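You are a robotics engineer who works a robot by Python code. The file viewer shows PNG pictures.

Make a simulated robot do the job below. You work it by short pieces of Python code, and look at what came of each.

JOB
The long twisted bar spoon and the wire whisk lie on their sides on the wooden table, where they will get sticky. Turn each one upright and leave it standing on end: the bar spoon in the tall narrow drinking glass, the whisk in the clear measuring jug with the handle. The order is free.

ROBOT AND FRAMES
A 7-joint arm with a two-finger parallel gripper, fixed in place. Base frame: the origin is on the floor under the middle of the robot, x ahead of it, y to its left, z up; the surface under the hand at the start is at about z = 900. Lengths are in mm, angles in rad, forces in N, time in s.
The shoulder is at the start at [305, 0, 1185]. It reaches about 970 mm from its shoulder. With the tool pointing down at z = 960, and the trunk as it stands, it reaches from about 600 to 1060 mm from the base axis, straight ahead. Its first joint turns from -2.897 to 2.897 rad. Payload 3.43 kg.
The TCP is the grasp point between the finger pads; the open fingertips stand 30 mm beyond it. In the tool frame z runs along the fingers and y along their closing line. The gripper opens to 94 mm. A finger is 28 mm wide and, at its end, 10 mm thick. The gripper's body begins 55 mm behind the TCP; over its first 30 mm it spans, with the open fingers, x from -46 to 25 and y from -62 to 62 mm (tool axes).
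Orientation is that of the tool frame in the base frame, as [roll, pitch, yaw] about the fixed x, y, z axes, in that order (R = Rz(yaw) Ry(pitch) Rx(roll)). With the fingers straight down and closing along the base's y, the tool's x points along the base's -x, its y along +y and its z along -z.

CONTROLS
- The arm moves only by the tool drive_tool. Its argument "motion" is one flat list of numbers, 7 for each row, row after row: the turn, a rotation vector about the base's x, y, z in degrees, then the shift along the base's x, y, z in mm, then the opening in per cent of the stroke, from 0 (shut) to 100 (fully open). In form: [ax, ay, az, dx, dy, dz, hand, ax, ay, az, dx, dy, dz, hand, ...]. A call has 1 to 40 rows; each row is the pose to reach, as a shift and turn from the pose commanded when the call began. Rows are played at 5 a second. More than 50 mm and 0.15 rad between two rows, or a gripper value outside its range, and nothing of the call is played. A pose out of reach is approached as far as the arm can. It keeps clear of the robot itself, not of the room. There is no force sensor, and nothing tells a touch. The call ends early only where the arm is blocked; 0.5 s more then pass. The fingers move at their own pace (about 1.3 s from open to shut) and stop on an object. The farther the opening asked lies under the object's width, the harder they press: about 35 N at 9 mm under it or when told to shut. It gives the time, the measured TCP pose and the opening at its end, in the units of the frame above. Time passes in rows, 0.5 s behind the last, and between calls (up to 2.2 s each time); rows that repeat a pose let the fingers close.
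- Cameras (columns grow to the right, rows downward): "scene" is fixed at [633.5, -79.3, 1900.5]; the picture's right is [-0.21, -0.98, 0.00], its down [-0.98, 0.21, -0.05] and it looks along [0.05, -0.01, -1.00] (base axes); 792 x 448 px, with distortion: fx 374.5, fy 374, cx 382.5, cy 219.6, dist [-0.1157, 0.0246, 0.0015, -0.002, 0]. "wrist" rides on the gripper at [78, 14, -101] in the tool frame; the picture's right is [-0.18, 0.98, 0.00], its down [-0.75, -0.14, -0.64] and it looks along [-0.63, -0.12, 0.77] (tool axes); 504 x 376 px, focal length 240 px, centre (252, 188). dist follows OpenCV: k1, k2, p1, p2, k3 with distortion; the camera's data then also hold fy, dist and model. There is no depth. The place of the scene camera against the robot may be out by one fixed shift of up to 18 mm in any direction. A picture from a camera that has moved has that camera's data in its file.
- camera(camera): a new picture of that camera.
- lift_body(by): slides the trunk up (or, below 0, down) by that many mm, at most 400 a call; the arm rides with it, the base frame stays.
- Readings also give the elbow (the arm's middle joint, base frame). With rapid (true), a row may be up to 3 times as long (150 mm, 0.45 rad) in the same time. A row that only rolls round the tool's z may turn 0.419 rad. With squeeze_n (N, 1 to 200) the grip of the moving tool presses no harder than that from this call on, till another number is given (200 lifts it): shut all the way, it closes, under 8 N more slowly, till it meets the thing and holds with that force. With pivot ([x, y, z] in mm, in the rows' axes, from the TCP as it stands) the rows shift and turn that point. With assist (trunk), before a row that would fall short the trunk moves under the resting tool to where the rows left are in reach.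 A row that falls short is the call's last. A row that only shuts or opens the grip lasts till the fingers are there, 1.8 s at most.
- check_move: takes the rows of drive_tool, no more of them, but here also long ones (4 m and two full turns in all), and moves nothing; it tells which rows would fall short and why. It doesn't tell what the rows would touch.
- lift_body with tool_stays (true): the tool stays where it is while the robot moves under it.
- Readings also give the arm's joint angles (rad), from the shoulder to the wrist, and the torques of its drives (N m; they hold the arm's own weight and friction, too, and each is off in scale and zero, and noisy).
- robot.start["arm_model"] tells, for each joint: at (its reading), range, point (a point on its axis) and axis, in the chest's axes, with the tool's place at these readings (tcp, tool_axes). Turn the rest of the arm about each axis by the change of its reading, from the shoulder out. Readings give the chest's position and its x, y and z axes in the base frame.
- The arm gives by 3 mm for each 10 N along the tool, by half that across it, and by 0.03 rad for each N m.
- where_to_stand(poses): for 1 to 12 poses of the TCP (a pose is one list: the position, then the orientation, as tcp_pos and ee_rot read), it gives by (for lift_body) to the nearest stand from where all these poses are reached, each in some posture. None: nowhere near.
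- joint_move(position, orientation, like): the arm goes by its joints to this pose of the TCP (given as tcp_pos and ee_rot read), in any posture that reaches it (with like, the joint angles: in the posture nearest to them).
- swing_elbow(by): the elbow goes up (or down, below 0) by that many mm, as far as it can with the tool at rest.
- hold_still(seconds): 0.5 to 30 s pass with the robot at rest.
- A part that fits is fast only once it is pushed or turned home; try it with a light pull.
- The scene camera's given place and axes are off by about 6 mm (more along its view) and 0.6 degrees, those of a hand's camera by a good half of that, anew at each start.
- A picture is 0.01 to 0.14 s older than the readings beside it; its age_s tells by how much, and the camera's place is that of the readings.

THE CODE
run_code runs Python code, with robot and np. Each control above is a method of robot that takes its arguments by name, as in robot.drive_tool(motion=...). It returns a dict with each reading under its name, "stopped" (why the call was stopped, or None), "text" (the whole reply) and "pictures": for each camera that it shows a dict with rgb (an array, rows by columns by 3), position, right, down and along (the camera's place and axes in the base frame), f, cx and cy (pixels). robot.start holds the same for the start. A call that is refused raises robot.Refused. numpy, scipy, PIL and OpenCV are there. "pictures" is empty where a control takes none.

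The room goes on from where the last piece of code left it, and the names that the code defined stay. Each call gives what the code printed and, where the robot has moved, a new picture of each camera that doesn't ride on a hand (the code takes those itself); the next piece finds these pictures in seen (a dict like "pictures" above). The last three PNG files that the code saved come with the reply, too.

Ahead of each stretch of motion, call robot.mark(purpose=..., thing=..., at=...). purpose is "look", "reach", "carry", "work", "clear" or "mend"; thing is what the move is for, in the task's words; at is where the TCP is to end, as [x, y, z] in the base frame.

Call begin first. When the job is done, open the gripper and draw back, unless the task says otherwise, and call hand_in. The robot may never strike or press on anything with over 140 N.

Request:
begin()

```text
The code runs in /workdir/runs/start0.
time: 0.0
tcp_pos: [463.6, 351.6, 1218.7]
ee_rot: [-3.14, -0.001, -3.14]
finger_gap: 93.9
joint angles: [-0.143, 1.84, -1.07, 2.084, 2.068, -1.848, 2.368]
joint torques: [0.66, 17.41, 8.61, -2.85, -0.04, -0.21, 0.22]
elbow: [679.6, 90.4, 1309.4]
trunk travel left (down, up): [-300.0, 190.0]
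chest position: [307.3, 1.3, 1184.3]
chest axes: [[1.0, -0.0002, -0.0015], [0.0002, 1.0, -0.0007], [0.0015, 0.0007, 1.0]]
at 0 s; pictures: scene
```

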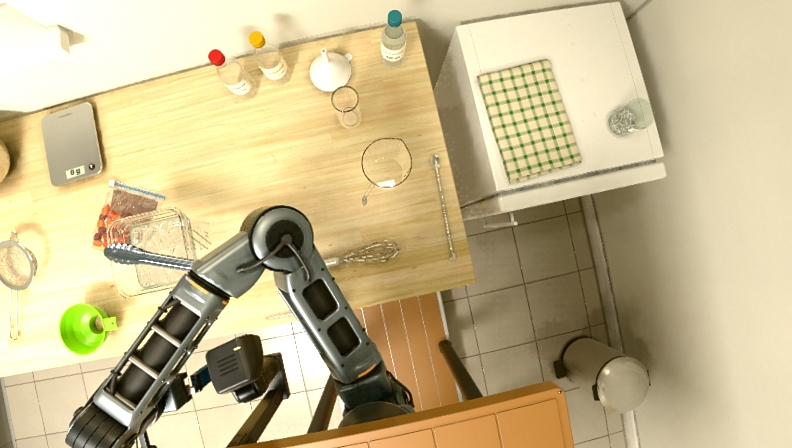

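```python
import cv2, json
from PIL import Image
print({k:(v if k!='pictures' else None) for k,v in robot.start.items()})
s=robot.camera(camera="scene")
p=s['pictures']['scene']
print({k:v for k,v in p.items() if k!='rgb'})
S0=p
im=Image.fromarray(p['rgb'])
im.crop((280,0,500,320)).resize((1100,1600),Image.BICUBIC).save('a.png')
w=robot.camera(camera="wrist")['pictures']['wrist']
print({k:v for k,v in w.items() if k!='rgb'})
Image.fromarray(w['rgb']).resize((1008,752),Image.BICUBIC).save('w.png')
im.resize((1584,896),Image.BICUBIC).save('full.png')
```

```text
{'stopped': None, 'text': 'time: 0.0\ntcp_pos: [463.6, 351.6, 1218.7]\nee_rot: [-3.14, -0.001, -3.14]\nfinger_gap: 93.9\njoint angles: [-0.143, 1.84, -1.07, 2.084, 2.068, -1.848, 2.368]\njoint torques: [0.66, 17.41, 8.61, -2.85, -0.04, -0.21, 0.22]\nelbow: [679.6, 90.4, 1309.4]\ntrunk travel left (down, up): [-300.0, 190.0]\nchest position: [307.3, 1.3, 1184.3]\nchest axes: [[1.0, -0.0002, -0.0015], [0.0002, 1.0, -0.0007], [0.0015, 0.0007, 1.0]]', 'time': 0.0, 'tcp_pos': [463.6, 351.6, 1218.7], 'ee_rot': [-3.14, -0.001, -3.14], 'finger_gap': 93.9, 'joint angles': [-0.143, 1.84, -1.07, 2.084, 2.068, -1.848, 2.368], 'joint torques': [0.66, 17.41, 8.61, -2.85, -0.04, -0.21, 0.22], 'elbow': [679.6, 90.4, 1309.4], 'trunk travel left (down, up)': [-300.0, 190.0], 'chest position': [307.3, 1.3, 1184.3], 'chest axes': [[1.0, -0.0002, -0.0015], [0.0002, 1.0, -0.0007], [0.0015, 0.0007, 1.0]], 'pictures': None, 'arm_model': {'at': [-0.14347, 1.83975, -1.06971, 2.08445, 2.06804, -1.84743, 2.36771], 'range': [[-2.86234, 2.86234], [-1.46608, 2.16421], [-2.56563, 2.56563], [0.03491, 2.56563], [-2.86234, 2.86234], [-2.00713, 2.00713], [-3.00197, 3.00197]], 'point': [[-1.9, -0.9, 101.3], [-1.7, -0.8, 1.3], [113.5, 15.8, 33.6], [372.6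, 87.8, 127.0], [321.5, 185.6, 176.1], [154.2, 348.9, 242.2], [154.3, 348.9, 172.2]], 'axis': [[0.0015, 0.0007, -1.0], [0.143, -0.9897, -0.0005], [0.9537, 0.1377, 0.2673], [-0.1633, -0.5093, 0.8449], [-0.6885, 0.6722, 0.2722], [0.6989, 0.7152, 0.0017], [0.0019, 0.0005, -1.0]], 'slides': [False, False, False, False, False, False, False], 'tcp': [154.6, 349.0, 37.2], 'tool_axes': [[-1.0, 0.0, -0.0019], [0.0, 1.0, 0.0005], [0.0019, 0.0005, -1.0]]}}
{'position': array([ 633.5,  -79.3, 1900.5]), 'right': array([-0.2082, -0.9781,  0.    ]), 'down': array([-0.9769,  0.2079, -0.0491]), 'along': array([ 0.048 , -0.0102, -0.9988]), 'f': 374.5, 'cx': 382.5, 'cy': 219.6, 'fy': 374.0, 'dist': array([-0.1157,  0.0246,  0.0015, -0.002 ,  0.    ]), 'model': 'radial', 'age_s': 0.089}
{'position': array([ 386.3,  364.4, 1319.9]), 'right': array([ 0.1822,  0.9833, -0.0013]), 'down': array([ 0.7543, -0.1389,  0.6416]), 'along': array([ 0.6307, -0.1179, -0.767 ]), 'f': 239.6, 'cx': 252.0, 'cy': 188.0, 'age_s': 0.02}
at 0 s; pictures: a.png, w.png, full.png
```

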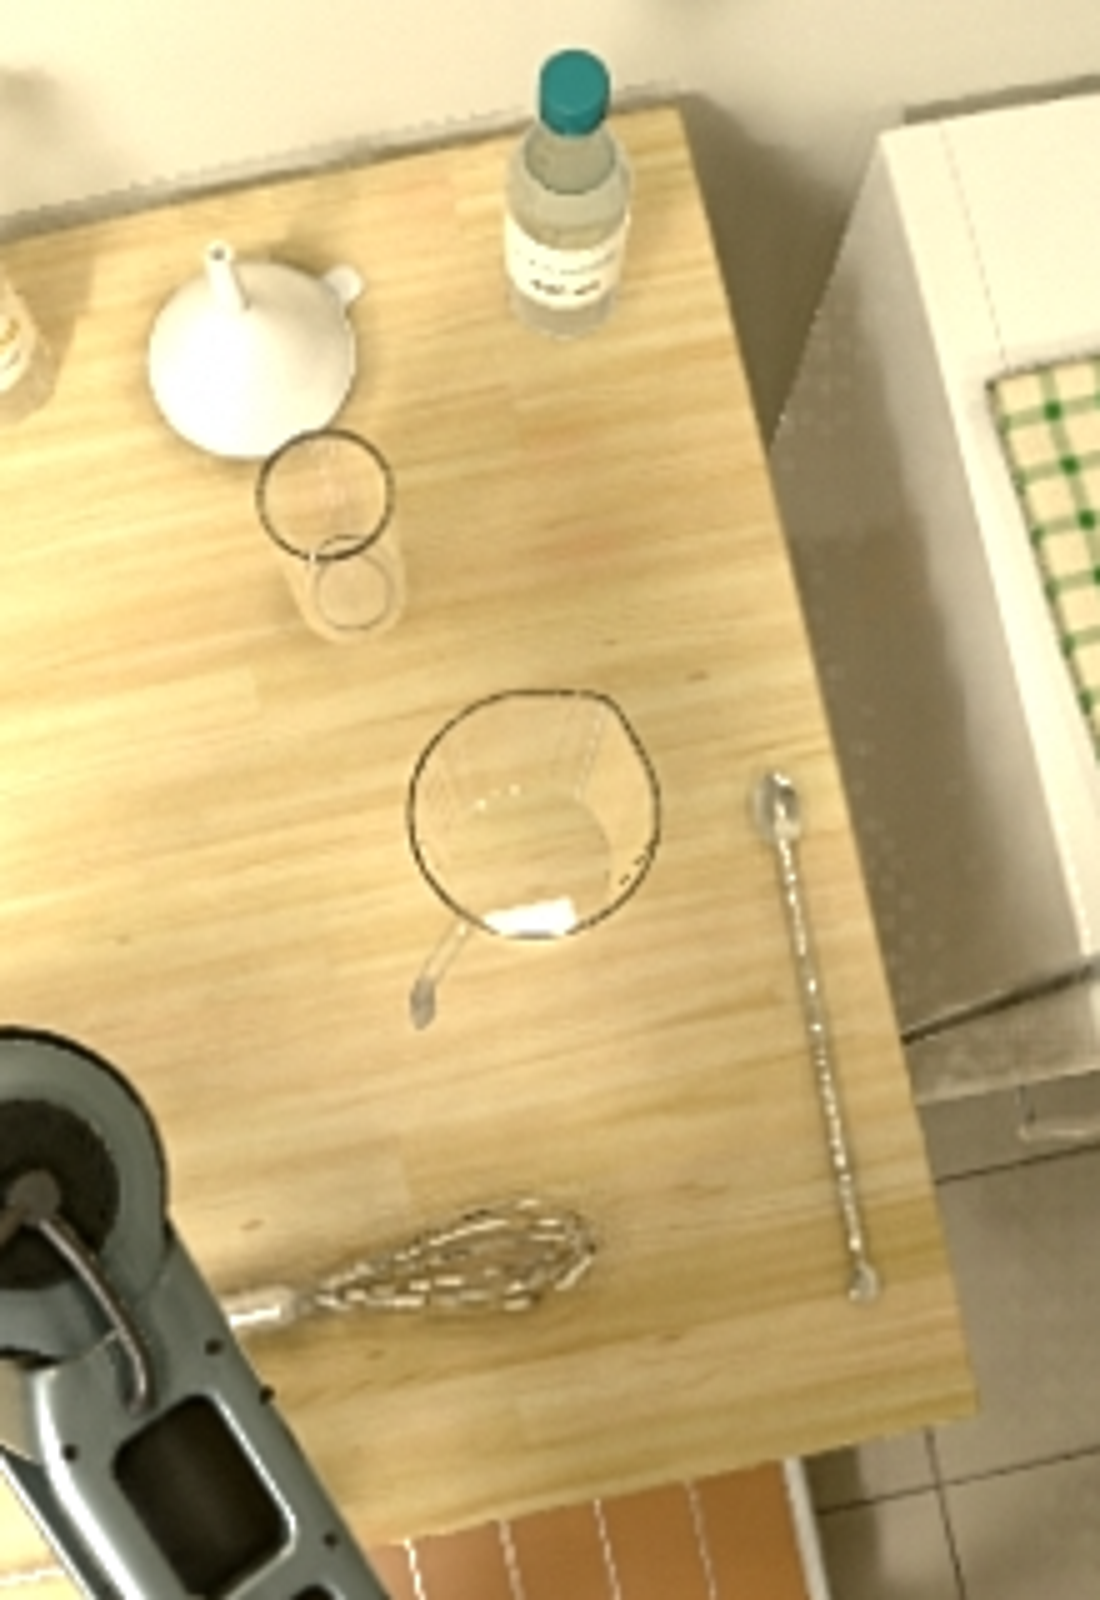

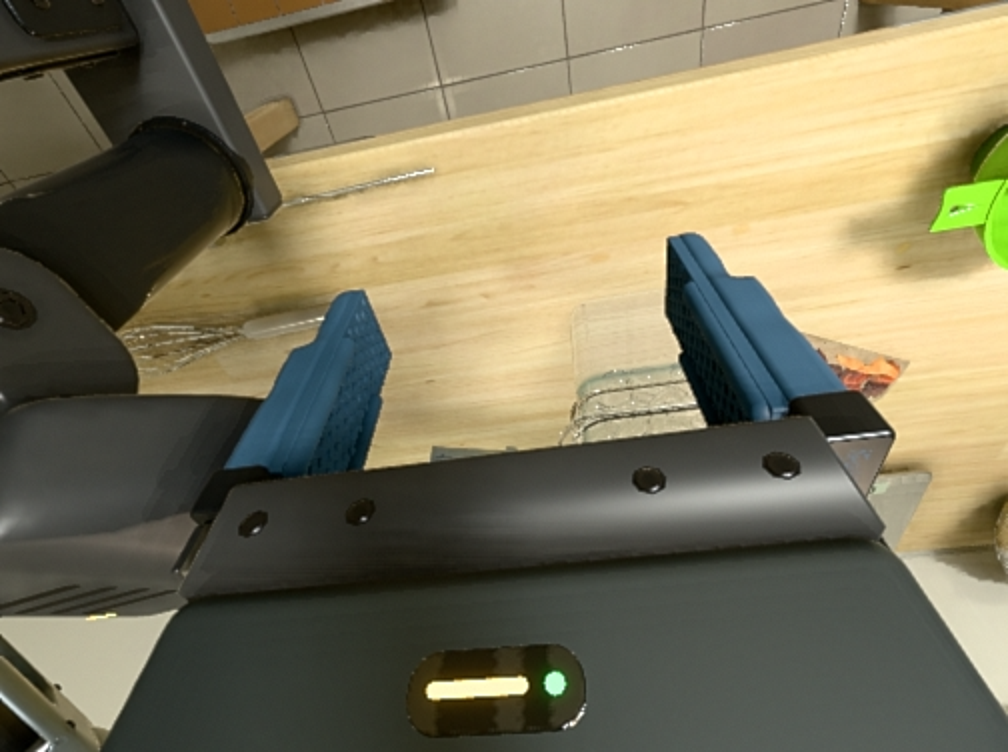

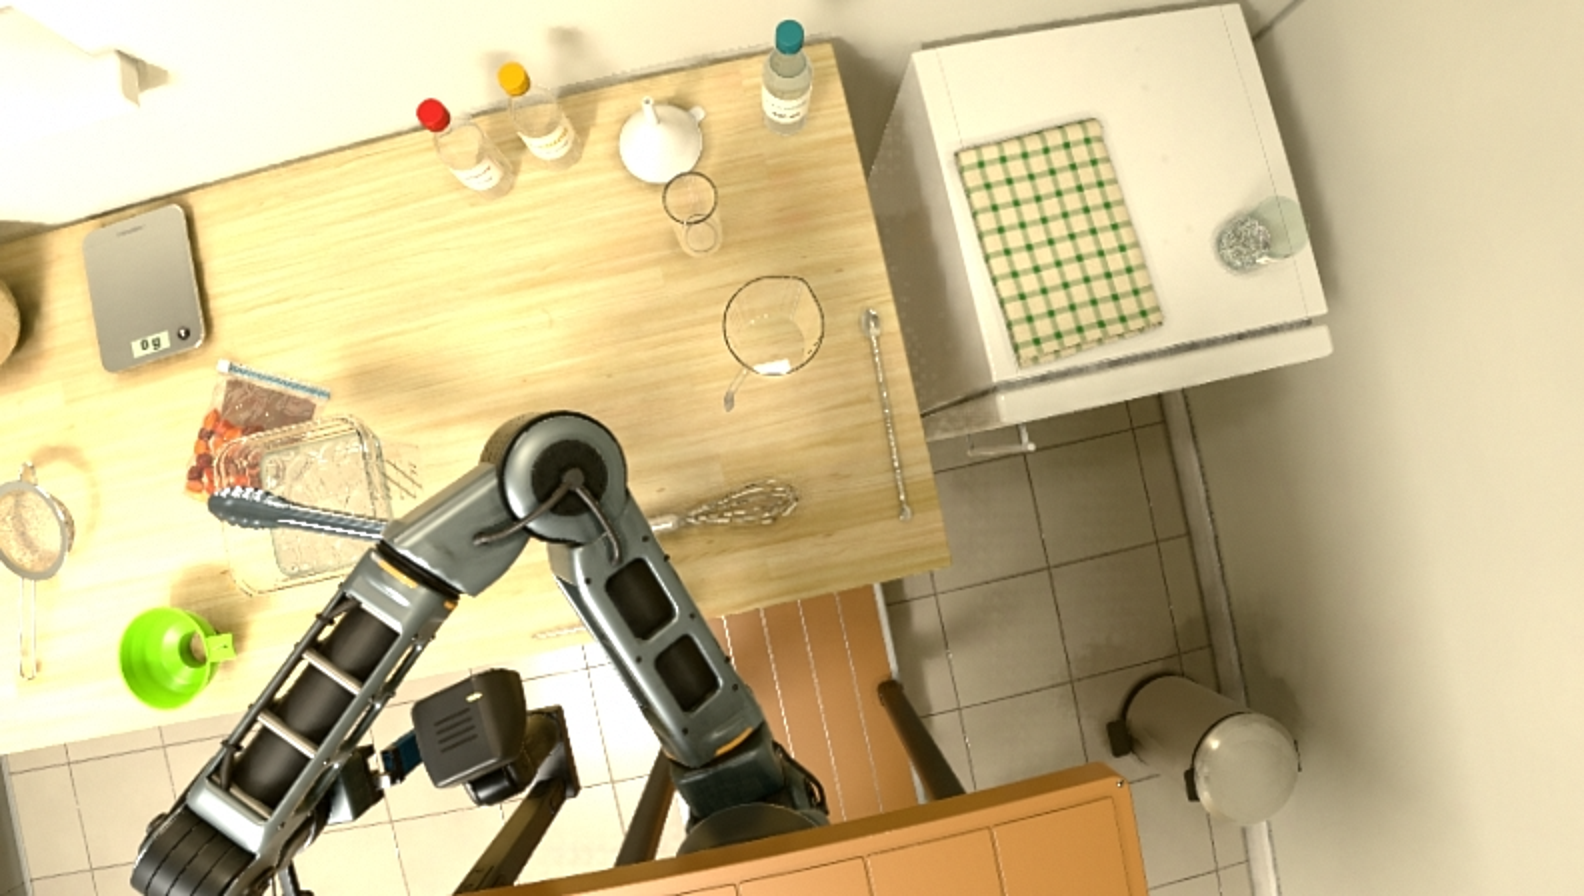

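```python
from scipy.spatial.transform import Rotation as Rot
def ray(p,u,v):
    if 'dist' in p:
        K=np.array([[p['f'],0,p['cx']],[0,p.get('fy',p['f']),p['cy']],[0,0,1]])
        x,y=cv2.undistortPointsIter(np.array([[[u,v]]],float),K,np.array(p['dist']),None,None,(3,100,1e-9))[0,0]
    else:
        x,y=(u-p['cx'])/p['f'],(v-p['cy'])/p['f']
    d=np.array(p['along'])+x*np.array(p['right'])+y*np.array(p['down'])
    return np.array(p['position'],float),d/np.linalg.norm(d)
def onz(p,u,v,z):
    o,d=ray(p,u,v); return o+d*(z-o[2])/d[2]
def proj(p,P):
    P=np.atleast_2d(P).astype(float)-np.array(p['position'])
    x=P@np.array(p['right']);y=P@np.array(p['down']);z=P@np.array(p['along'])
    x=x/z;y=y/z
    if 'dist' in p:
        k1,k2,p1,p2,k3=p['dist'];r2=x*x+y*y;f=1+k1*r2+k2*r2*r2+k3*r2**3
        x,y=x*f+2*p1*x*y+p2*(r2+2*x*x),y*f+p1*(r2+2*y*y)+2*p2*x*y
    return np.c_[p['cx']+p['f']*x,p['cy']+p.get('fy',p['f'])*y]
def tri(rs):
    A=np.zeros((3,3));b=np.zeros(3)
    for o,d in rs:
        M=np.eye(3)-np.outer(d,d);A+=M;b+=M@o
    P=np.linalg.solve(A,b)
    return P,[round(float(np.linalg.norm(np.cross(P-o,d))),1) for o,d in rs]
np.set_printoptions(precision=1,suppress=True)
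W0=w
def A(x,y): return (280+(x+.5)/5-.5,(y+.5)/5-.5)
for n,(x,y),z in [('spoon bowl tip',(775,770),905),('bowl c',(778,805),905),('neck',(783,842),905),('knob',(863,1282),905),('knob end',(865,1302),905),('whisk tip',(595,1245),930),('whisk neck',(300,1303),915),('handle',(230,1315),912),('corner FR',(977,1412),900),('corner BR',(678,105),900),('glass bottom',(352,590),900),('glass rim',(326,495),1050),('jug rim',(535,815),1040),('jug bottom',(525,870),900),('funnel',(252,360),900),('bottle',(567,290),900)]:
    print(n,onz(S0,*A(x,y),z))
for n,(x,y),z in [('whisk neck',(243,328),915),('handle',(325,315),912),('thing end',(434,171),903),('thing',(285,203),903),('edge',(500,112),900),('edge',(900,28),900)]:
    print(n,onz(W0,x/2-.25,y/2-.25,z))
print(onz(S0,534/2,636/2,903))
print(tri([ray(S0,534/2,636/2),ray(W0,434/2,171/2)]))
print(tri([ray(S0,*A(297,1303)),ray(W0,243/2,328/2)]))
im.crop((160,220,420,448)).resize((1300,1140),Image.BICUBIC).save('a.png')
Image.fromarray(w['rgb']).crop((0,40,260,220)).resize((1300,900),Image.BICUBIC).save('w.png')
```

```text
spoon bowl tip [ 827.  -264.6  905. ]
bowl c [ 807.9 -261.9  905. ]
neck [ 787.6 -260.1  905. ]
knob [ 547.7 -250.9  905. ]
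knob end [ 537.  -249.7  905. ]
whisk tip [ 597.9 -114.3  930. ]
whisk neck [599.8  43.  915. ]
handle [601.1  80.9 912. ]
corner FR [ 465.9 -297.4  900. ]
corner BR [1219.  -299.9  900. ]
glass bottom [974.1 -60.9 900. ]
glass rim [ 970.9  -61.  1050. ]
jug rim [ 802.9 -125.1 1040. ]
jug bottom [ 802.1 -121.   900. ]
funnel [1116.8  -32.9  900. ]
bottle [1120.4 -213.4  900. ]
whisk neck [607.9  52.4 915. ]
handle [610.1 139.3 912. ]
thing end [498.5 283.2 903. ]
thing [500.7 148.2 903. ]
edge [465.9 345.5 900. ]
edge [465.4 634.7 900. ]
[487.7 267.6 903. ]
(array([493.6, 276.4, 894.7]), [9.3, 9.3])
(array([604.8,  48. , 912.8]), [5.7, 5.7])
at 0 s; pictures: a.png, w.png
```

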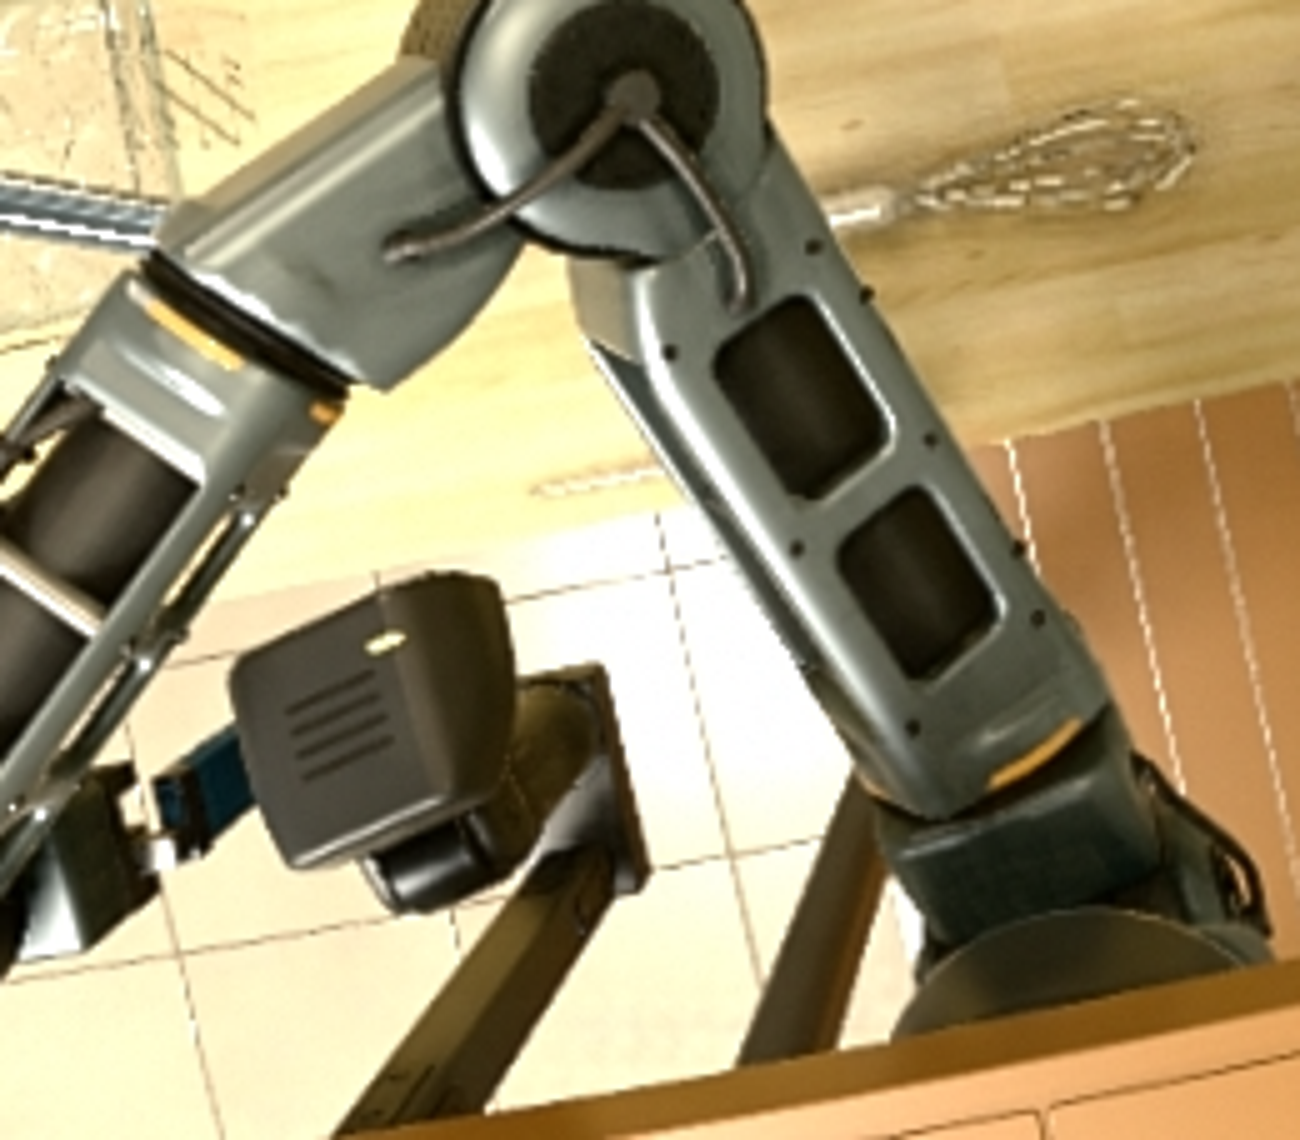

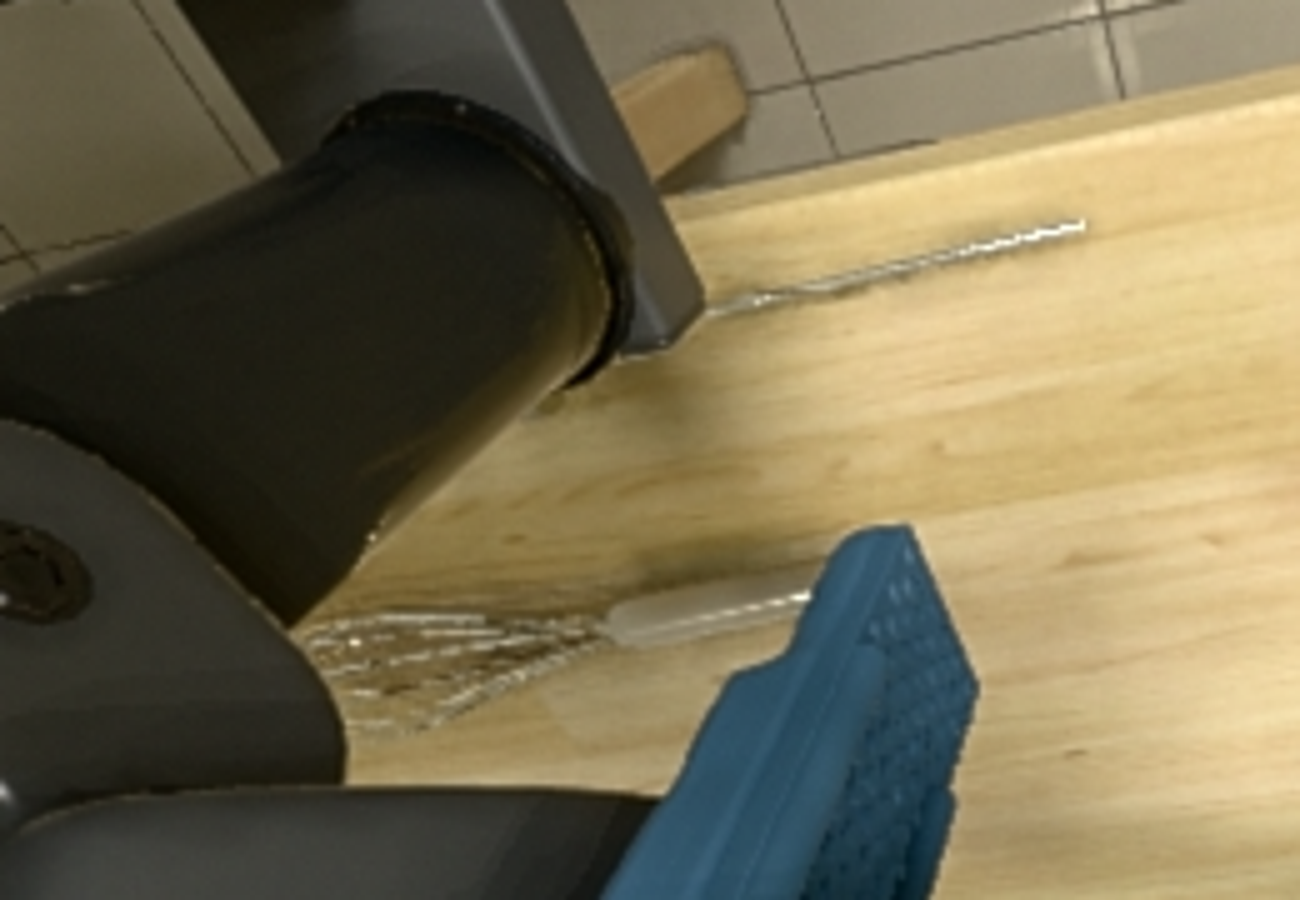

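```python
AM=robot.start['arm_model']
q_at=np.array(AM['at']);rng=np.array(AM['range']);PT=np.array(AM['point']);AX=np.array(AM['axis']);AX/=np.linalg.norm(AX,axis=1)[:,None]
T0=np.array(AM['tcp']);R0=np.array(AM['tool_axes']).T
chest=np.array(robot.start['chest position'])
def fk(q,ch=None,allp=False):
    ch=chest if ch is None else ch
    R=np.eye(3);t=np.zeros(3);pts=[];axs=[]
    for i in range(7):
        pts.append(R@PT[i]+t+ch);axs.append(R@AX[i])
        Ri=Rot.from_rotvec(AX[i]*(q[i]-q_at[i])).as_matrix()
        t=R@(PT[i]-Ri@PT[i])+t;R=R@Ri
    if allp: return R@T0+t+ch,R@R0,np.array(pts),np.array(axs)
    return R@T0+t+ch,R@R0
print(fk(q_at,allp=True))
print(np.linalg.norm(PT[3]-PT[1]),np.linalg.norm(PT[5]-PT[3]))
def Rt(z,x):
    z=np.array(z,float);z/=np.linalg.norm(z);x=np.array(x,float);x-=z*(x@z);x/=np.linalg.norm(x)
    return np.c_[x,np.cross(z,x),z]
def eul(R): return list(Rot.from_matrix(R).as_euler('xyz'))
def pose(P,R): return [float(a) for a in list(P)+eul(R)]
Rsp=Rt([0,0,-1],[-1,0,0])
Rwh=Rt([0,0,-1],[0,1,0])
def Rh(az,dip=0):
    a=np.radians(az);d=np.radians(dip)
    return Rt([np.cos(a)*np.cos(d),np.sin(a)*np.cos(d),-np.sin(d)],[0,0,1])
for n,ps in [('spoon',[pose([610,-253,932],Rsp)]),('spoon2',[pose([640,-253,932],Rsp)]),('whisk',[pose([604,110,932],Rwh)])]+[(f'glass{az}',[pose([950,-61,1130],Rh(az)),pose([950,-61,1300],Rh(az))]) for az in (-90,-45,0,45,90)]+[(f'jug{az}',[pose([790,-121,1130],Rh(az)),pose([790,-121,1300],Rh(az))]) for az in (-90,-45,0,45,90)]:
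    print(n,robot.where_to_stand(poses=ps)['text'])
for z in (1150,1200,1250,1300): print(onz(S0,235,365,z),onz(S0,282,375,z))
```

```text
(array([ 461.9,  350.3, 1221.5]), array([[-1.,  0.,  0.],
       [ 0.,  1.,  0.],
       [-0.,  0., -1.]]), array([[ 305.4,    0.4, 1285.6],
       [ 305.6,    0.5, 1185.6],
       [ 420.8,   17.1, 1217.9],
       [ 679.9,   89.1, 1311.3],
       [ 628.8,  186.9, 1360.4],
       [ 461.5,  350.2, 1426.5],
       [ 461.6,  350.2, 1356.5]]), array([[ 0. ,  0. , -1. ],
       [ 0.1, -1. , -0. ],
       [ 1. ,  0.1,  0.3],
       [-0.2, -0.5,  0.8],
       [-0.7,  0.7,  0.3],
       [ 0.7,  0.7,  0. ],
       [ 0. ,  0. , -1. ]]))
404.66151287217815 359.3644528887074
code3:27: UserWarning: Gimbal lock detected. Setting third angle to zero since it is not possible to uniquely determine all angles.
  for n,ps in [('spoon',[pose([610,-253,932],Rsp)]),('spoon2',[pose([640,-253,932],Rsp)]),('whisk',[pose([604,110,932],Rwh)])]+[(f'glass{az}',[pose([950,-61,1130],Rh(az)),pose([950,-61,1300],Rh(az))]) for az in (-90,-45,0,45,90)]+[(f'jug{az}',[pose([790,-121,1130],Rh(az)),pose([790,-121,1300],Rh(az))]) for az in (-90,-45,0,45,90)]:
spoon by: 0.0
spoon2 by: 0.0
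whisk by: 100.0
glass-90 by: 0.0
glass-45 by: 0.0
glass0 by: 0.0
glass45 by: 0.0
glass90 by: 0.0
jug-90 by: 0.0
jug-45 by: 0.0
jug0 by: 0.0
jug45 by: 0.0
jug90 by: 0.0
[ 442.4  267.5 1150. ] [ 404.6  176.3 1150. ]
[ 455.1  244.4 1200. ] [ 419.9  159.3 1200. ]
[ 467.8  221.3 1250. ] [ 435.1  142.2 1250. ]
[ 480.6  198.2 1300. ] [ 450.3  125.2 1300. ]
at 0 s; pictures: scene
```

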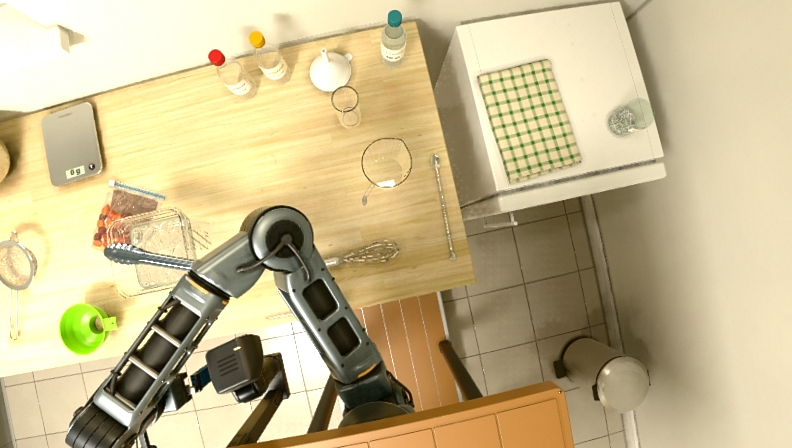

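```python
import warnings; warnings.filterwarnings('ignore')
from scipy.spatial.transform import Slerp
cmdP=np.array(robot.start['tcp_pos']);cmdR=Rot.from_euler('xyz',robot.start['ee_rot']).as_matrix()
def rows_from(poses,P0=None,Rr=None):
    P0=cmdP if P0 is None else P0; Rr=cmdR if Rr is None else Rr
    out=[]
    for P,R,h in poses:
        out+=list(np.degrees(Rot.from_matrix(R@Rr.T).as_rotvec()))+list(np.array(P)-P0)+[h]
    return [float(a) for a in out]
def chk(poses): 
    r=robot.check_move(motion=rows_from(poses)); print(r['text']); return r
r=chk([([620,330,1200],Rsp,80),([700,150,1150],Rsp,60),([680,-100,1120],Rsp,50),([620,-253,1050],Rsp,40),([620,-253,932],Rsp,40)])
print(r)
for z in (0,150,1350,1400,1500,1600): print(z,onz(S0,560,385,z),onz(S0,250,446,z),onz(S0,445,345,z),onz(S0,480,397,z))
im.crop((280,280,620,448)).resize((1700,840),Image.BICUBIC).save('a.png')
```

```text
would fall short: row 1, 2, 3, 4, 5 (row 1: the arm would meet the robot's body; short by 141.0 mm and 0.0 rad; another posture of the arm reaches the last pose; with assist the robot looks for a place from which the rows are in reach)
{'stopped': None, 'text': "would fall short: row 1, 2, 3, 4, 5 (row 1: the arm would meet the robot's body; short by 141.0 mm and 0.0 rad; another posture of the arm reaches the last pose; with assist the robot looks for a place from which the rows are in reach)", 'would fall short': "row 1, 2, 3, 4, 5 (row 1: the arm would meet the robot's body; short by 141.0 mm and 0.0 rad; another posture of the arm reaches the last pose; with assist the robot looks for a place from which the rows are in reach)", 'pictures': {}}
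0 [-314.5 -827.4   -0. ] [-284.8  818.2    0. ] [  34.6 -276.9    0. ] [-271.6 -399.6    0. ]
150 [-239.7 -768.4  150. ] [-212.3  747.4  150. ] [  81.9 -261.3  150. ] [-200.2 -374.3  150. ]
1350 [ 358.9 -296.  1350. ] [ 367.5  180.7 1350. ] [ 460.  -136.5 1350. ] [ 371.3 -172.1 1350. ]
1400 [ 383.8 -276.3 1400. ] [ 391.7  157.1 1400. ] [ 475.8 -131.3 1400. ] [ 395.1 -163.6 1400. ]
1500 [ 433.7 -237.  1500. ] [ 440.   109.8 1500. ] [ 507.3 -120.9 1500. ] [ 442.8 -146.8 1500. ]
1600 [ 483.6 -197.6 1600. ] [ 488.3   62.6 1600. ] [ 538.8 -110.5 1600. ] [ 490.4 -129.9 1600. ]
at 0 s; pictures: scene, a.png
```

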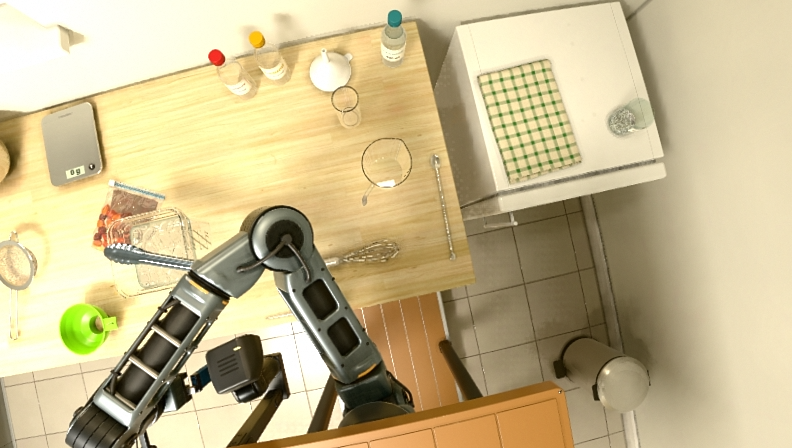

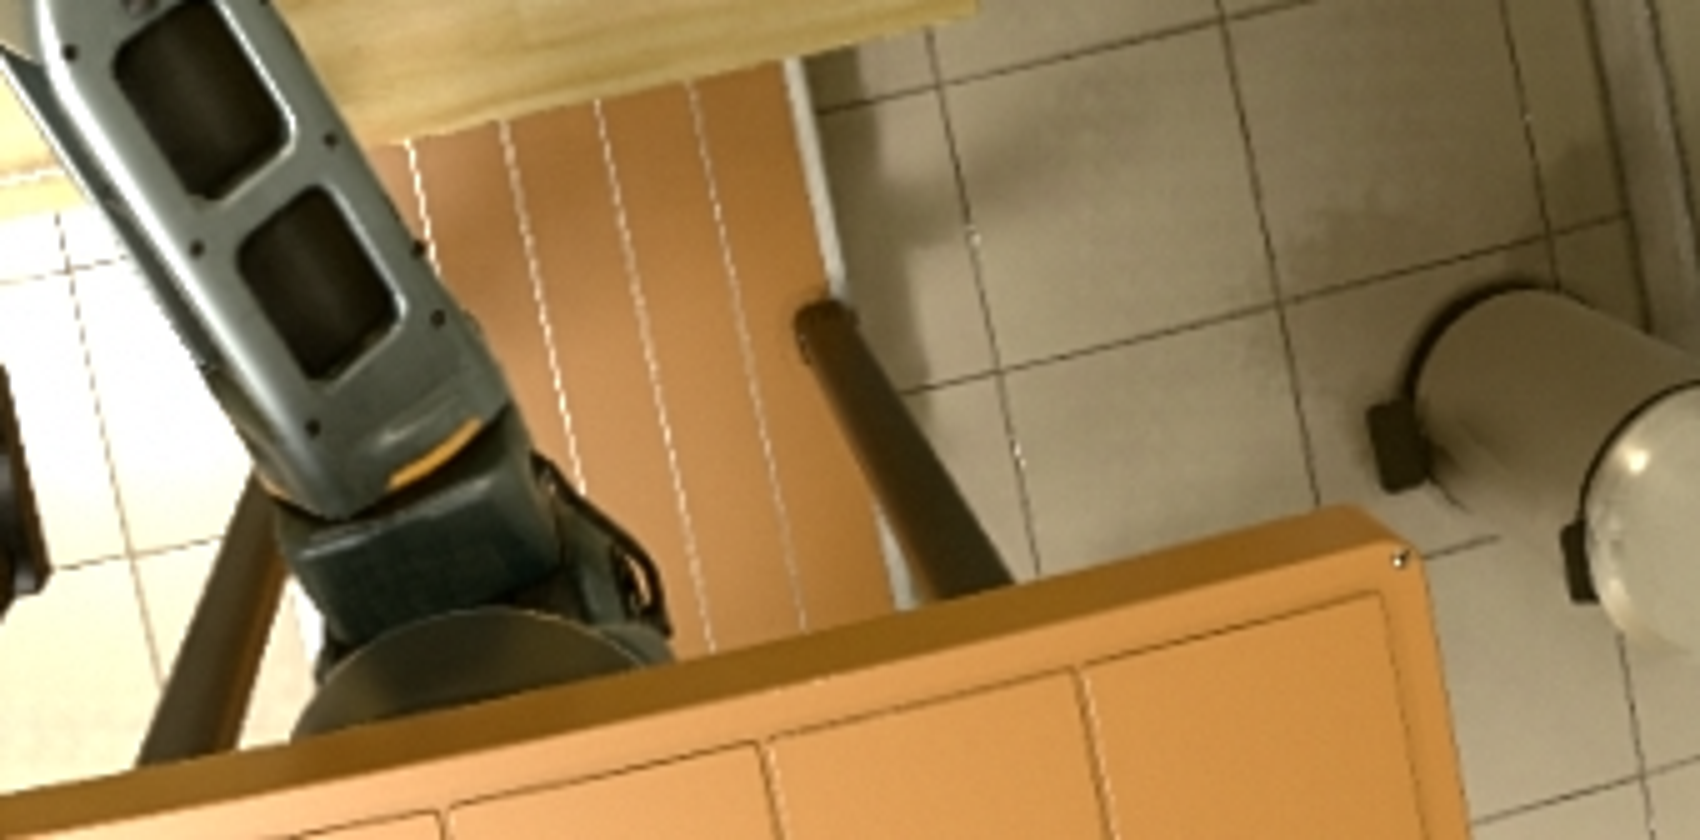

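```python
tail=[([700,150,1150],Rsp,60),([680,-100,1120],Rsp,50),([620,-253,1050],Rsp,40),([620,-253,932],Rsp,40)]
for first in ([[620,352,1219]],[[620,380,1219]],[[620,352,1250]],[[620,400,1250]],[[520,352,1280],[650,330,1280]],[[620,352,1150]],[[620,420,1150]],[[464,352,1100]],[[464,352,1320]],[[464,450,1219]]):
    print(first); chk([(f,Rsp,80) for f in first]+tail)
```

```text
[[620, 352, 1219]]
every row is in reach
[[620, 380, 1219]]
every row is in reach
[[620, 352, 1250]]
every row is in reach
[[620, 400, 1250]]
every row is in reach
[[520, 352, 1280], [650, 330, 1280]]
every row is in reach
[[620, 352, 1150]]
every row is in reach
[[620, 420, 1150]]
every row is in reach
[[464, 352, 1100]]
would fall short: row 2, 3, 4, 5 (row 2: the arm would meet the robot's body; short by 291.0 mm and 0.0 rad; another posture of the arm reaches the last pose; with assist the robot looks for a place from which the rows are in reach)
[[464, 352, 1320]]
would fall short: row 2, 3, 4, 5 (row 2: the arm would meet the robot's body; short by 304.0 mm and 0.0 rad; another posture of the arm reaches the last pose; with assist the robot looks for a place from which the rows are in reach)
[[464, 450, 1219]]
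every row is in reach
at 0 s; pictures: scene
```

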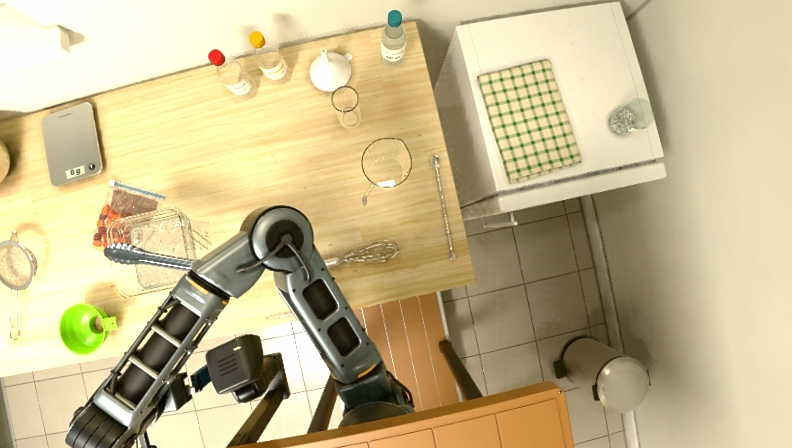

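```python
def Rz(a): return Rot.from_euler('z',a,degrees=True).as_matrix()
def slerp(Ra,Rb,t): return Rot.from_rotvec(t*Rot.from_matrix(Rb@Ra.T).as_rotvec()).as_matrix()@Ra
pre=[([620,352,1190],Rsp,80),([690,150,1150],Rsp,60),([660,-100,1120],Rsp,50),([615,-253,1020],Rsp,40),([615,-253,932],Rsp,40)]
def hd(az): return np.array([np.cos(np.radians(az)),np.sin(np.radians(az)),0])
for az in (90,60,45,20,0,-45,-90):
    Rg=Rh(az);G=np.array([972,-61,0])-27*hd(az)
    seq=pre+[([625,-253,1020],Rsp,0),([680,-240,1180],slerp(Rsp,Rg,.4),0),([800,-170,1300],slerp(Rsp,Rg,.8),0),(G+[0,0,1310],Rg,0),(G+[0,0,1135],Rg,0)]
    print(az);chk(seq)
def jac(q,ch=None):
    P,R,pts,axs=fk(q,ch,True)
    return P,R,np.r_[np.cross(axs,P-pts).T/300,axs.T],pts
def ikstep(q,P,R,ch=None,n=15):
    q=q.copy()
    for i in range(n):
        Pc,Rc,J,pts=jac(q,ch)
        e=np.r_[(P-Pc)/300,Rot.from_matrix(R@Rc.T).as_rotvec()]
        m=np.minimum(q-rng[:,0],rng[:,1]-q);Wt=np.diag(np.clip(m/0.3,0.001,1)**2)
        dq=Wt@J.T@np.linalg.solve(J@Wt@J.T+1e-5*np.eye(6),e)
        q=np.clip(q+dq*min(1,0.2/max(1e-9,abs(dq).max())),rng[:,0],rng[:,1])
    return q,np.linalg.norm(e)
def sim(seq,q,ch=None):
    P,R=fk(q,ch)
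    for Pn,Rn,h in seq:
        for t in np.linspace(0,1,15)[1:]:
            q,e=ikstep(q,P+t*(np.array(Pn)-P),slerp(R,Rn,t),ch,5)
        P,R=np.array(Pn,float),Rn
        pts=fk(q,ch,True)[2]
        print(P,' '.join('%.2f'%a for a in q),'elb',pts[3],'wr',pts[5],'e %.3f'%e)
    return q
az=45;Rg=Rh(az);G=np.array([972,-61,0])-27*hd(az)
q=sim(pre+[([625,-253,1020],Rsp,0),([680,-240,1180],slerp(Rsp,Rg,.4),0),([800,-170,1300],slerp(Rsp,Rg,.8),0),(G+[0,0,1310],Rg,0),(G+[0,0,1135],Rg,0)],q_at)
```

```text
90
every row is in reach
60
every row is in reach
45
every row is in reach
20
would fall short: row 9, 10 (row 9: the arm would meet the robot's body; short by 88.0 mm and 0.279 rad; another posture of the arm reaches the last pose; with assist the robot looks for a place from which the rows are in reach)
0
would fall short: row 9, 10 (row 9: the arm would meet the robot's body; short by 83.0 mm and 2.566 rad; another posture of the arm reaches the last pose; with assist the robot looks for a place from which the rows are in reach)
-45
would fall short: row 7, 8, 9, 10 (row 7: the arm would meet the robot's body; short by 31.0 mm and 0.175 rad; another posture of the arm reaches the last pose; with assist the robot looks for a place from which the rows are in reach)
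-90
would fall short: row 7, 8, 9, 10 (row 7: the arm would meet the robot's body; short by 40.0 mm and 0.192 rad; another posture of the arm reaches the last pose; with assist the robot looks for a place from which the rows are in reach)
[ 620.  352. 1190.] 0.03 1.75 -1.17 1.87 1.87 -1.89 1.92 elb [ 700.1   23.7 1272.7] wr [ 620.  352. 1395.] e 0.000
[ 690.  150. 1150.] 0.56 1.63 -1.14 2.11 1.86 -1.91 1.60 elb [ 663.4 -184.2 1225.6] wr [ 690.  150. 1355.] e 0.000
[ 660. -100. 1120.] 1.25 1.53 -1.12 2.27 1.84 -1.94 1.07 elb [ 467.7 -370.4 1186.9] wr [ 660.  -100.1 1325. ] e 0.000
[ 615. -253. 1020.] 1.65 1.32 -1.29 2.24 1.54 -1.94 0.55 elb [ 310.4 -394.4 1096.8] wr [ 615.  -253.1 1225. ] e 0.000
[ 615. -253.  932.] 1.70 1.14 -1.44 2.24 1.29 -1.93 0.46 elb [ 295.2 -369.2 1021.2] wr [ 615.  -253.1 1137. ] e 0.000
[ 625. -253. 1020.] 1.63 1.32 -1.29 2.22 1.53 -1.94 0.55 elb [ 320.2 -394.2 1097.1] wr [ 625.  -253.1 1225. ] e 0.000
[ 680. -240. 1180.] 1.45 1.37 -0.97 1.73 2.23 -1.92 1.30 elb [ 387.  -391.7 1127.6] wr [ 683.2 -379.  1330.6] e 0.000
[ 800. -170. 1300.] 1.26 1.27 -0.77 1.71 2.21 -1.29 2.22 elb [ 452.6 -364.6 1091.2] wr [ 710.5 -349.8 1341. ] e 0.000
[ 952.9  -80.1 1310. ] 1.06 1.33 -0.97 1.69 1.85 -0.68 2.74 elb [ 527.7 -329.4 1110.7] wr [ 808.  -225.1 1310. ] e 0.000
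[ 952.9  -80.1 1135. ] 1.12 1.00 -1.09 1.73 1.81 -0.66 2.45 elb [ 490.2 -297.8  983.8] wr [ 808.  -225.1 1135. ] e 0.000
at 0 s; pictures: scene
```

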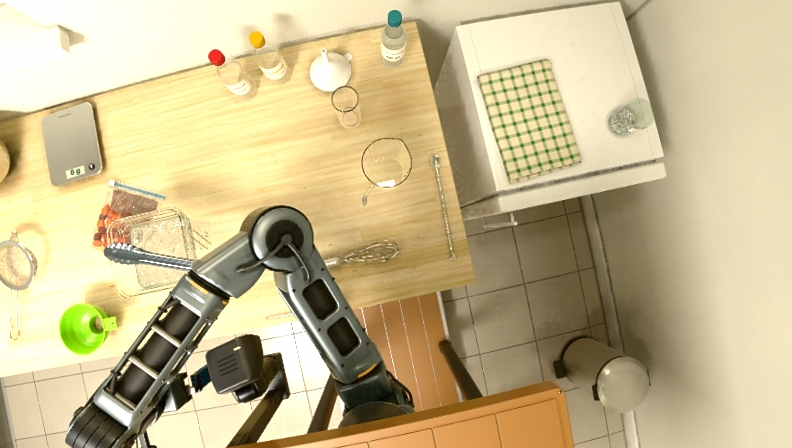

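```python
from scipy.interpolate import CubicSpline, PchipInterpolator
from scipy.spatial.transform import RotationSpline
cmdH=100
def path(wps,step=40,rstep=0.12,ease=True,P0=None,Rr=None,h0=None):
    P0=cmdP if P0 is None else P0; Rr=cmdR if Rr is None else Rr; h0=cmdH if h0 is None else h0
    Ps=np.array([P0]+[w[0] for w in wps],float);Rs=[Rr]+[w[1] for w in wps];Hs=[h0]+[w[2] for w in wps]
    d=[max(np.linalg.norm(Ps[i+1]-Ps[i])/step,Rot.from_matrix(Rs[i+1]@Rs[i].T).magnitude()/rstep,1e-3) for i in range(len(wps))]
    s=np.r_[0,np.cumsum(d)]
    fP=PchipInterpolator(s,Ps);fH=PchipInterpolator(s,Hs)
    rv=np.array([Rot.from_matrix(R@Rr.T).as_rotvec() for R in Rs]);fR=PchipInterpolator(s,rv)
    ss=np.linspace(0,s[-1],600);PP=fP(ss);RR=Rot.from_rotvec(fR(ss))
    c=np.r_[0,np.cumsum(np.maximum(np.linalg.norm(np.diff(PP,axis=0),axis=1)/step,(RR[1:]*RR[:-1].inv()).magnitude()/rstep)+1e-9)]
    n=int(np.ceil(c[-1]+(1.6 if ease else 0)));n=max(n,1)
    wt=np.ones(n)
    if ease and n>=4: wt[0]=.5;wt[-1]=.35;wt[-2]=.75
    u=np.interp(np.cumsum(wt)/wt.sum()*c[-1],c,ss)
    return [(fP(a),Rot.from_rotvec(fR(a)).as_matrix()@Rr,float(np.clip(fH(a),0,100))) for a in u]
last=None
def go(poses,**kw):
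    global cmdP,cmdR,cmdH,last
    r=robot.drive_tool(motion=rows_from(poses),**kw);last=r
    print(r['text'])
    cmdP,cmdR,cmdH=np.array(poses[-1][0],float),poses[-1][1],poses[-1][2]
    print('err',np.array(r['tcp_pos'])-cmdP,np.degrees(Rot.from_matrix(Rot.from_euler('xyz',r['ee_rot']).as_matrix()@cmdR.T).as_rotvec()))
    return r
def wpic(name='w.png',k=2):
    r=robot.camera(camera='wrist');w=r['pictures']['wrist']
    Image.fromarray(w['rgb']).resize((504*k,376*k),Image.BICUBIC).save(name);return w
def crop(p,box,k,name):
    Image.fromarray(p['rgb']).crop(box).resize(((box[2]-box[0])*k,(box[3]-box[1])*k),Image.BICUBIC).save(name)
p1=path([([590,352,1205],Rsp,95),([660,240,1180],Rsp,88),([645,40,1150],Rsp,75)])
p2=path([([630,-140,1100],Rsp,55),([615,-250,1010],Rsp,40)],P0=p1[-1][0],Rr=p1[-1][1],h0=75)
r=chk(p1+p2+[([615,-250,932],Rsp,40)]);print(len(p1),len(p2))
if 'every row' in r['text']:
    robot.mark(purpose='reach',thing='bar spoon',at=[615,-250,932])
    go(p1);W1=wpic()
```

```text
every row is in reach
14 10
time: 4.1
tcp_pos: [643.2, 36.7, 1152.9]
ee_rot: [3.141, -0.003, -3.139]
finger_gap: 70.9
joint angles: [0.977, 1.785, -1.148, 2.309, 2.019, -1.724, 1.412]
joint torques: [0.73, 16.47, 9.18, -2.77, -0.08, -0.23, 0.08]
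elbow: [554.6, -303.8, 1286.5]
joints allow a turn about the tool's z of: [1.396, -4.538]
trunk travel left (down, up): [-300.0, 190.0]
chest position: [307.8, -0.5, 1186.5]
chest axes: [[1.0, -0.0001, -0.0015], [0.0001, 1.0, 0.0002], [0.0015, -0.0002, 1.0]]
err [-1.8 -3.3  2.9] [0.  0.2 0.1]
at 4 s; pictures: scene, w.png
```

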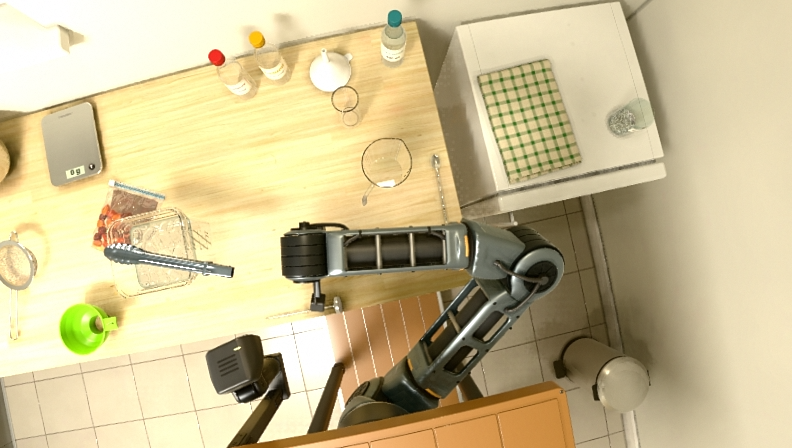

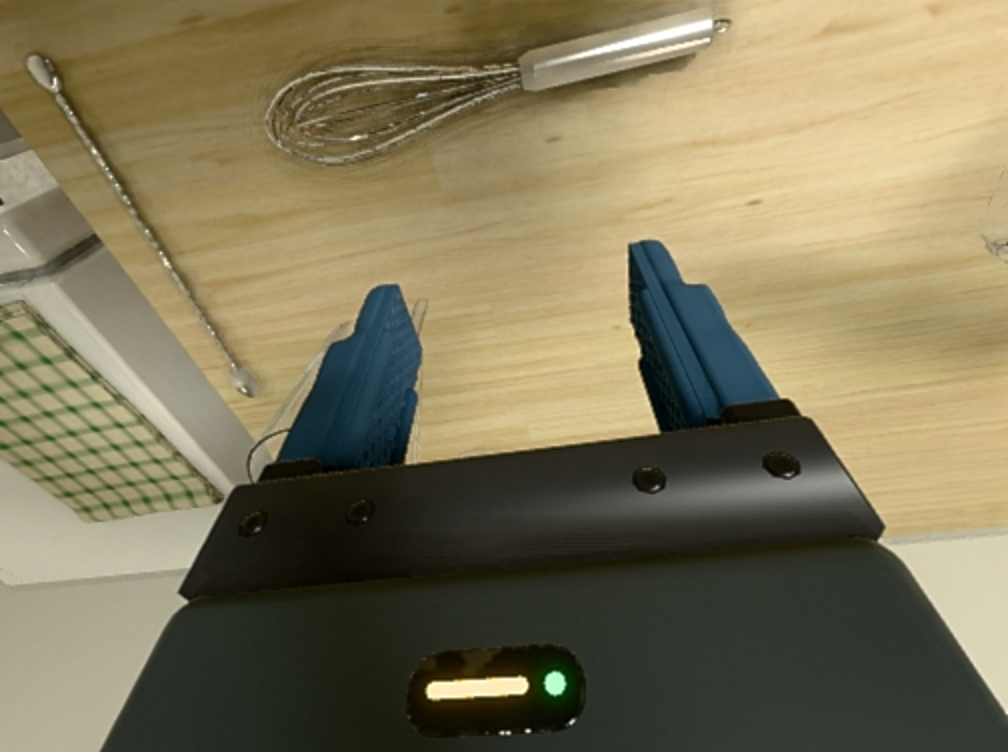

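```python
S1=seen['scene'];r1=last
W1b=robot.camera(camera='wrist');print(W1b['tcp_pos'],W1b['pictures']['wrist']['position'],W1['position'])
def H(x,y,k=2,o=(0,0)): return (o[0]+(x+.5)/k-.5,o[1]+(y+.5)/k-.5)
for n,(x,y),z in [('knob end',(32,55),905),('knob',(42,72),905),('bowl tip',(251,396),905),('bowl',(243,380),905),('whisk tip',(265,125),930),('neck',(522,74),915),('hend',(712,26),912),('loop',(731,23),912)]:
    print(n,onz(W1,*H(x,y),z))
go(path([([630,-140,1100],Rsp,55),([615,-252,1010],Rsp,40)]))
W2=wpic()
```

```text
Traceback (most recent call last):
  File "code8", line 3, in <module>
    W1b=robot.camera(camera='wrist');print(W1b['tcp_pos'],W1b['pictures']['wrist']['position'],W1['position'])
                                           ~~~^^^^^^^^^^^
KeyError: 'tcp_pos'
at 4 s; pictures: none, as the robot has not moved
```

```python
print(W1b['text'],W1b['pictures']['wrist']['position'],W1['position'])
def H(x,y,k=2,o=(0,0)): return (o[0]+(x+.5)/k-.5,o[1]+(y+.5)/k-.5)
for n,(x,y),z in [('knob end',(32,55),905),('knob',(42,72),905),('bowl tip',(251,396),905),('bowl',(243,380),905),('whisk tip',(265,125),930),('neck',(522,74),915),('hend',(712,26),912),('loop',(731,23),912)]:
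    print(n,onz(W1,*H(x,y),z))
go(path([([630,-140,1100],Rsp,55),([615,-252,1010],Rsp,40)]))
r2=last
W2=wpic()
```

```text
taken [ 567.7   51.7 1253.9] [ 567.7   51.7 1253.9]
knob end [ 550.8 -238.3  905. ]
knob [ 559.6 -239.3  905. ]
bowl tip [ 832.7 -251.4  905. ]
bowl [ 812.4 -248.3  905. ]
whisk tip [ 609.2 -105.8  930. ]
neck [613.6  53.3 915. ]
hend [610.7 164.9 912. ]
loop [611.3 175.5 912. ]
time: 7.2
tcp_pos: [613.6, -253.6, 1014.8]
ee_rot: [-3.141, 0.006, 3.14]
finger_gap: 38.0
joint angles: [1.709, 1.566, -1.459, 2.253, 1.635, -1.658, 0.546]
joint torques: [0.58, 19.23, 10.07, 1.03, 0.0, -0.22, 0.25]
elbow: [288.8, -404.9, 1187.4]
joints allow a turn about the tool's z of: [2.443, -3.491]
trunk travel left (down, up): [-300.0, 190.0]
chest position: [306.2, -0.8, 1183.5]
chest axes: [[1.0, 0.0, -0.0012], [0.0, 1.0, 0.0007], [0.0012, -0.0007, 1.0]]
err [-1.4 -1.6  4.8] [-0.  -0.3 -0.1]
at 7 s; pictures: scene, w.png
```

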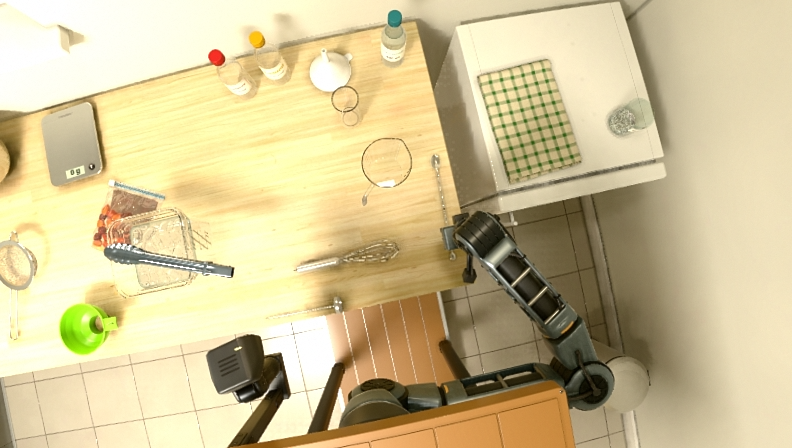

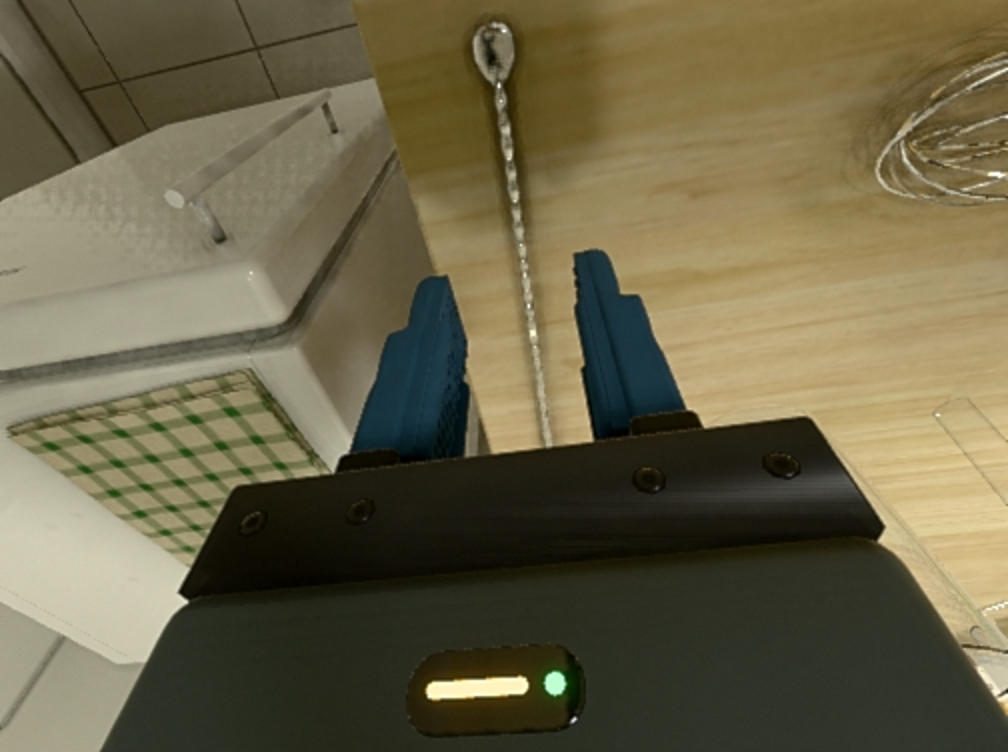

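```python
S2=seen['scene']
def sheet(items,name,cols=3):
    ims=[]
    for p,box,k in items:
        a=np.array(Image.fromarray(p['rgb']).crop(box).resize(((box[2]-box[0])*k,(box[3]-box[1])*k),Image.BICUBIC))
        ims.append(a)
    h=max(a.shape[0] for a in ims);w_=max(a.shape[1] for a in ims)
    rws=(len(ims)+cols-1)//cols;out=np.zeros((h*rws,w_*cols,3),np.uint8)
    for i,a in enumerate(ims): out[(i//cols)*h:(i//cols)*h+a.shape[0],(i%cols)*w_:(i%cols)*w_+a.shape[1]]=a
    Image.fromarray(out).save(name)
sheet([(W0,(140,130,210,200),7),(W1,(155,130,225,200),7),(W2,(180,130,250,200),7),(W0,(320,105,390,175),7),(W1,(300,105,370,175),7),(W2,(270,105,340,175),7)],'a.png')
def ortho(p,z,x0=470,x1=1000,y0=-320,y1=320,res=1.):
    xs=np.arange(x1,x0,-res);ys=np.arange(y1,y0,-res)
    X,Y=np.meshgrid(xs,ys,indexing='ij');uv=proj(p,np.c_[X.ravel(),Y.ravel(),np.full(X.size,z)]).astype(np.float32)
    return cv2.remap(p['rgb'],uv[:,0].reshape(X.shape),uv[:,1].reshape(X.shape),cv2.INTER_CUBIC)
o=[ortho(p,900) for p in (W0,W1,W2,S2)]
Image.fromarray(np.vstack([np.hstack(o[:2]),np.hstack(o[2:])])).save('o.png')
```

```text
at 7 s; pictures: a.png, o.png
```

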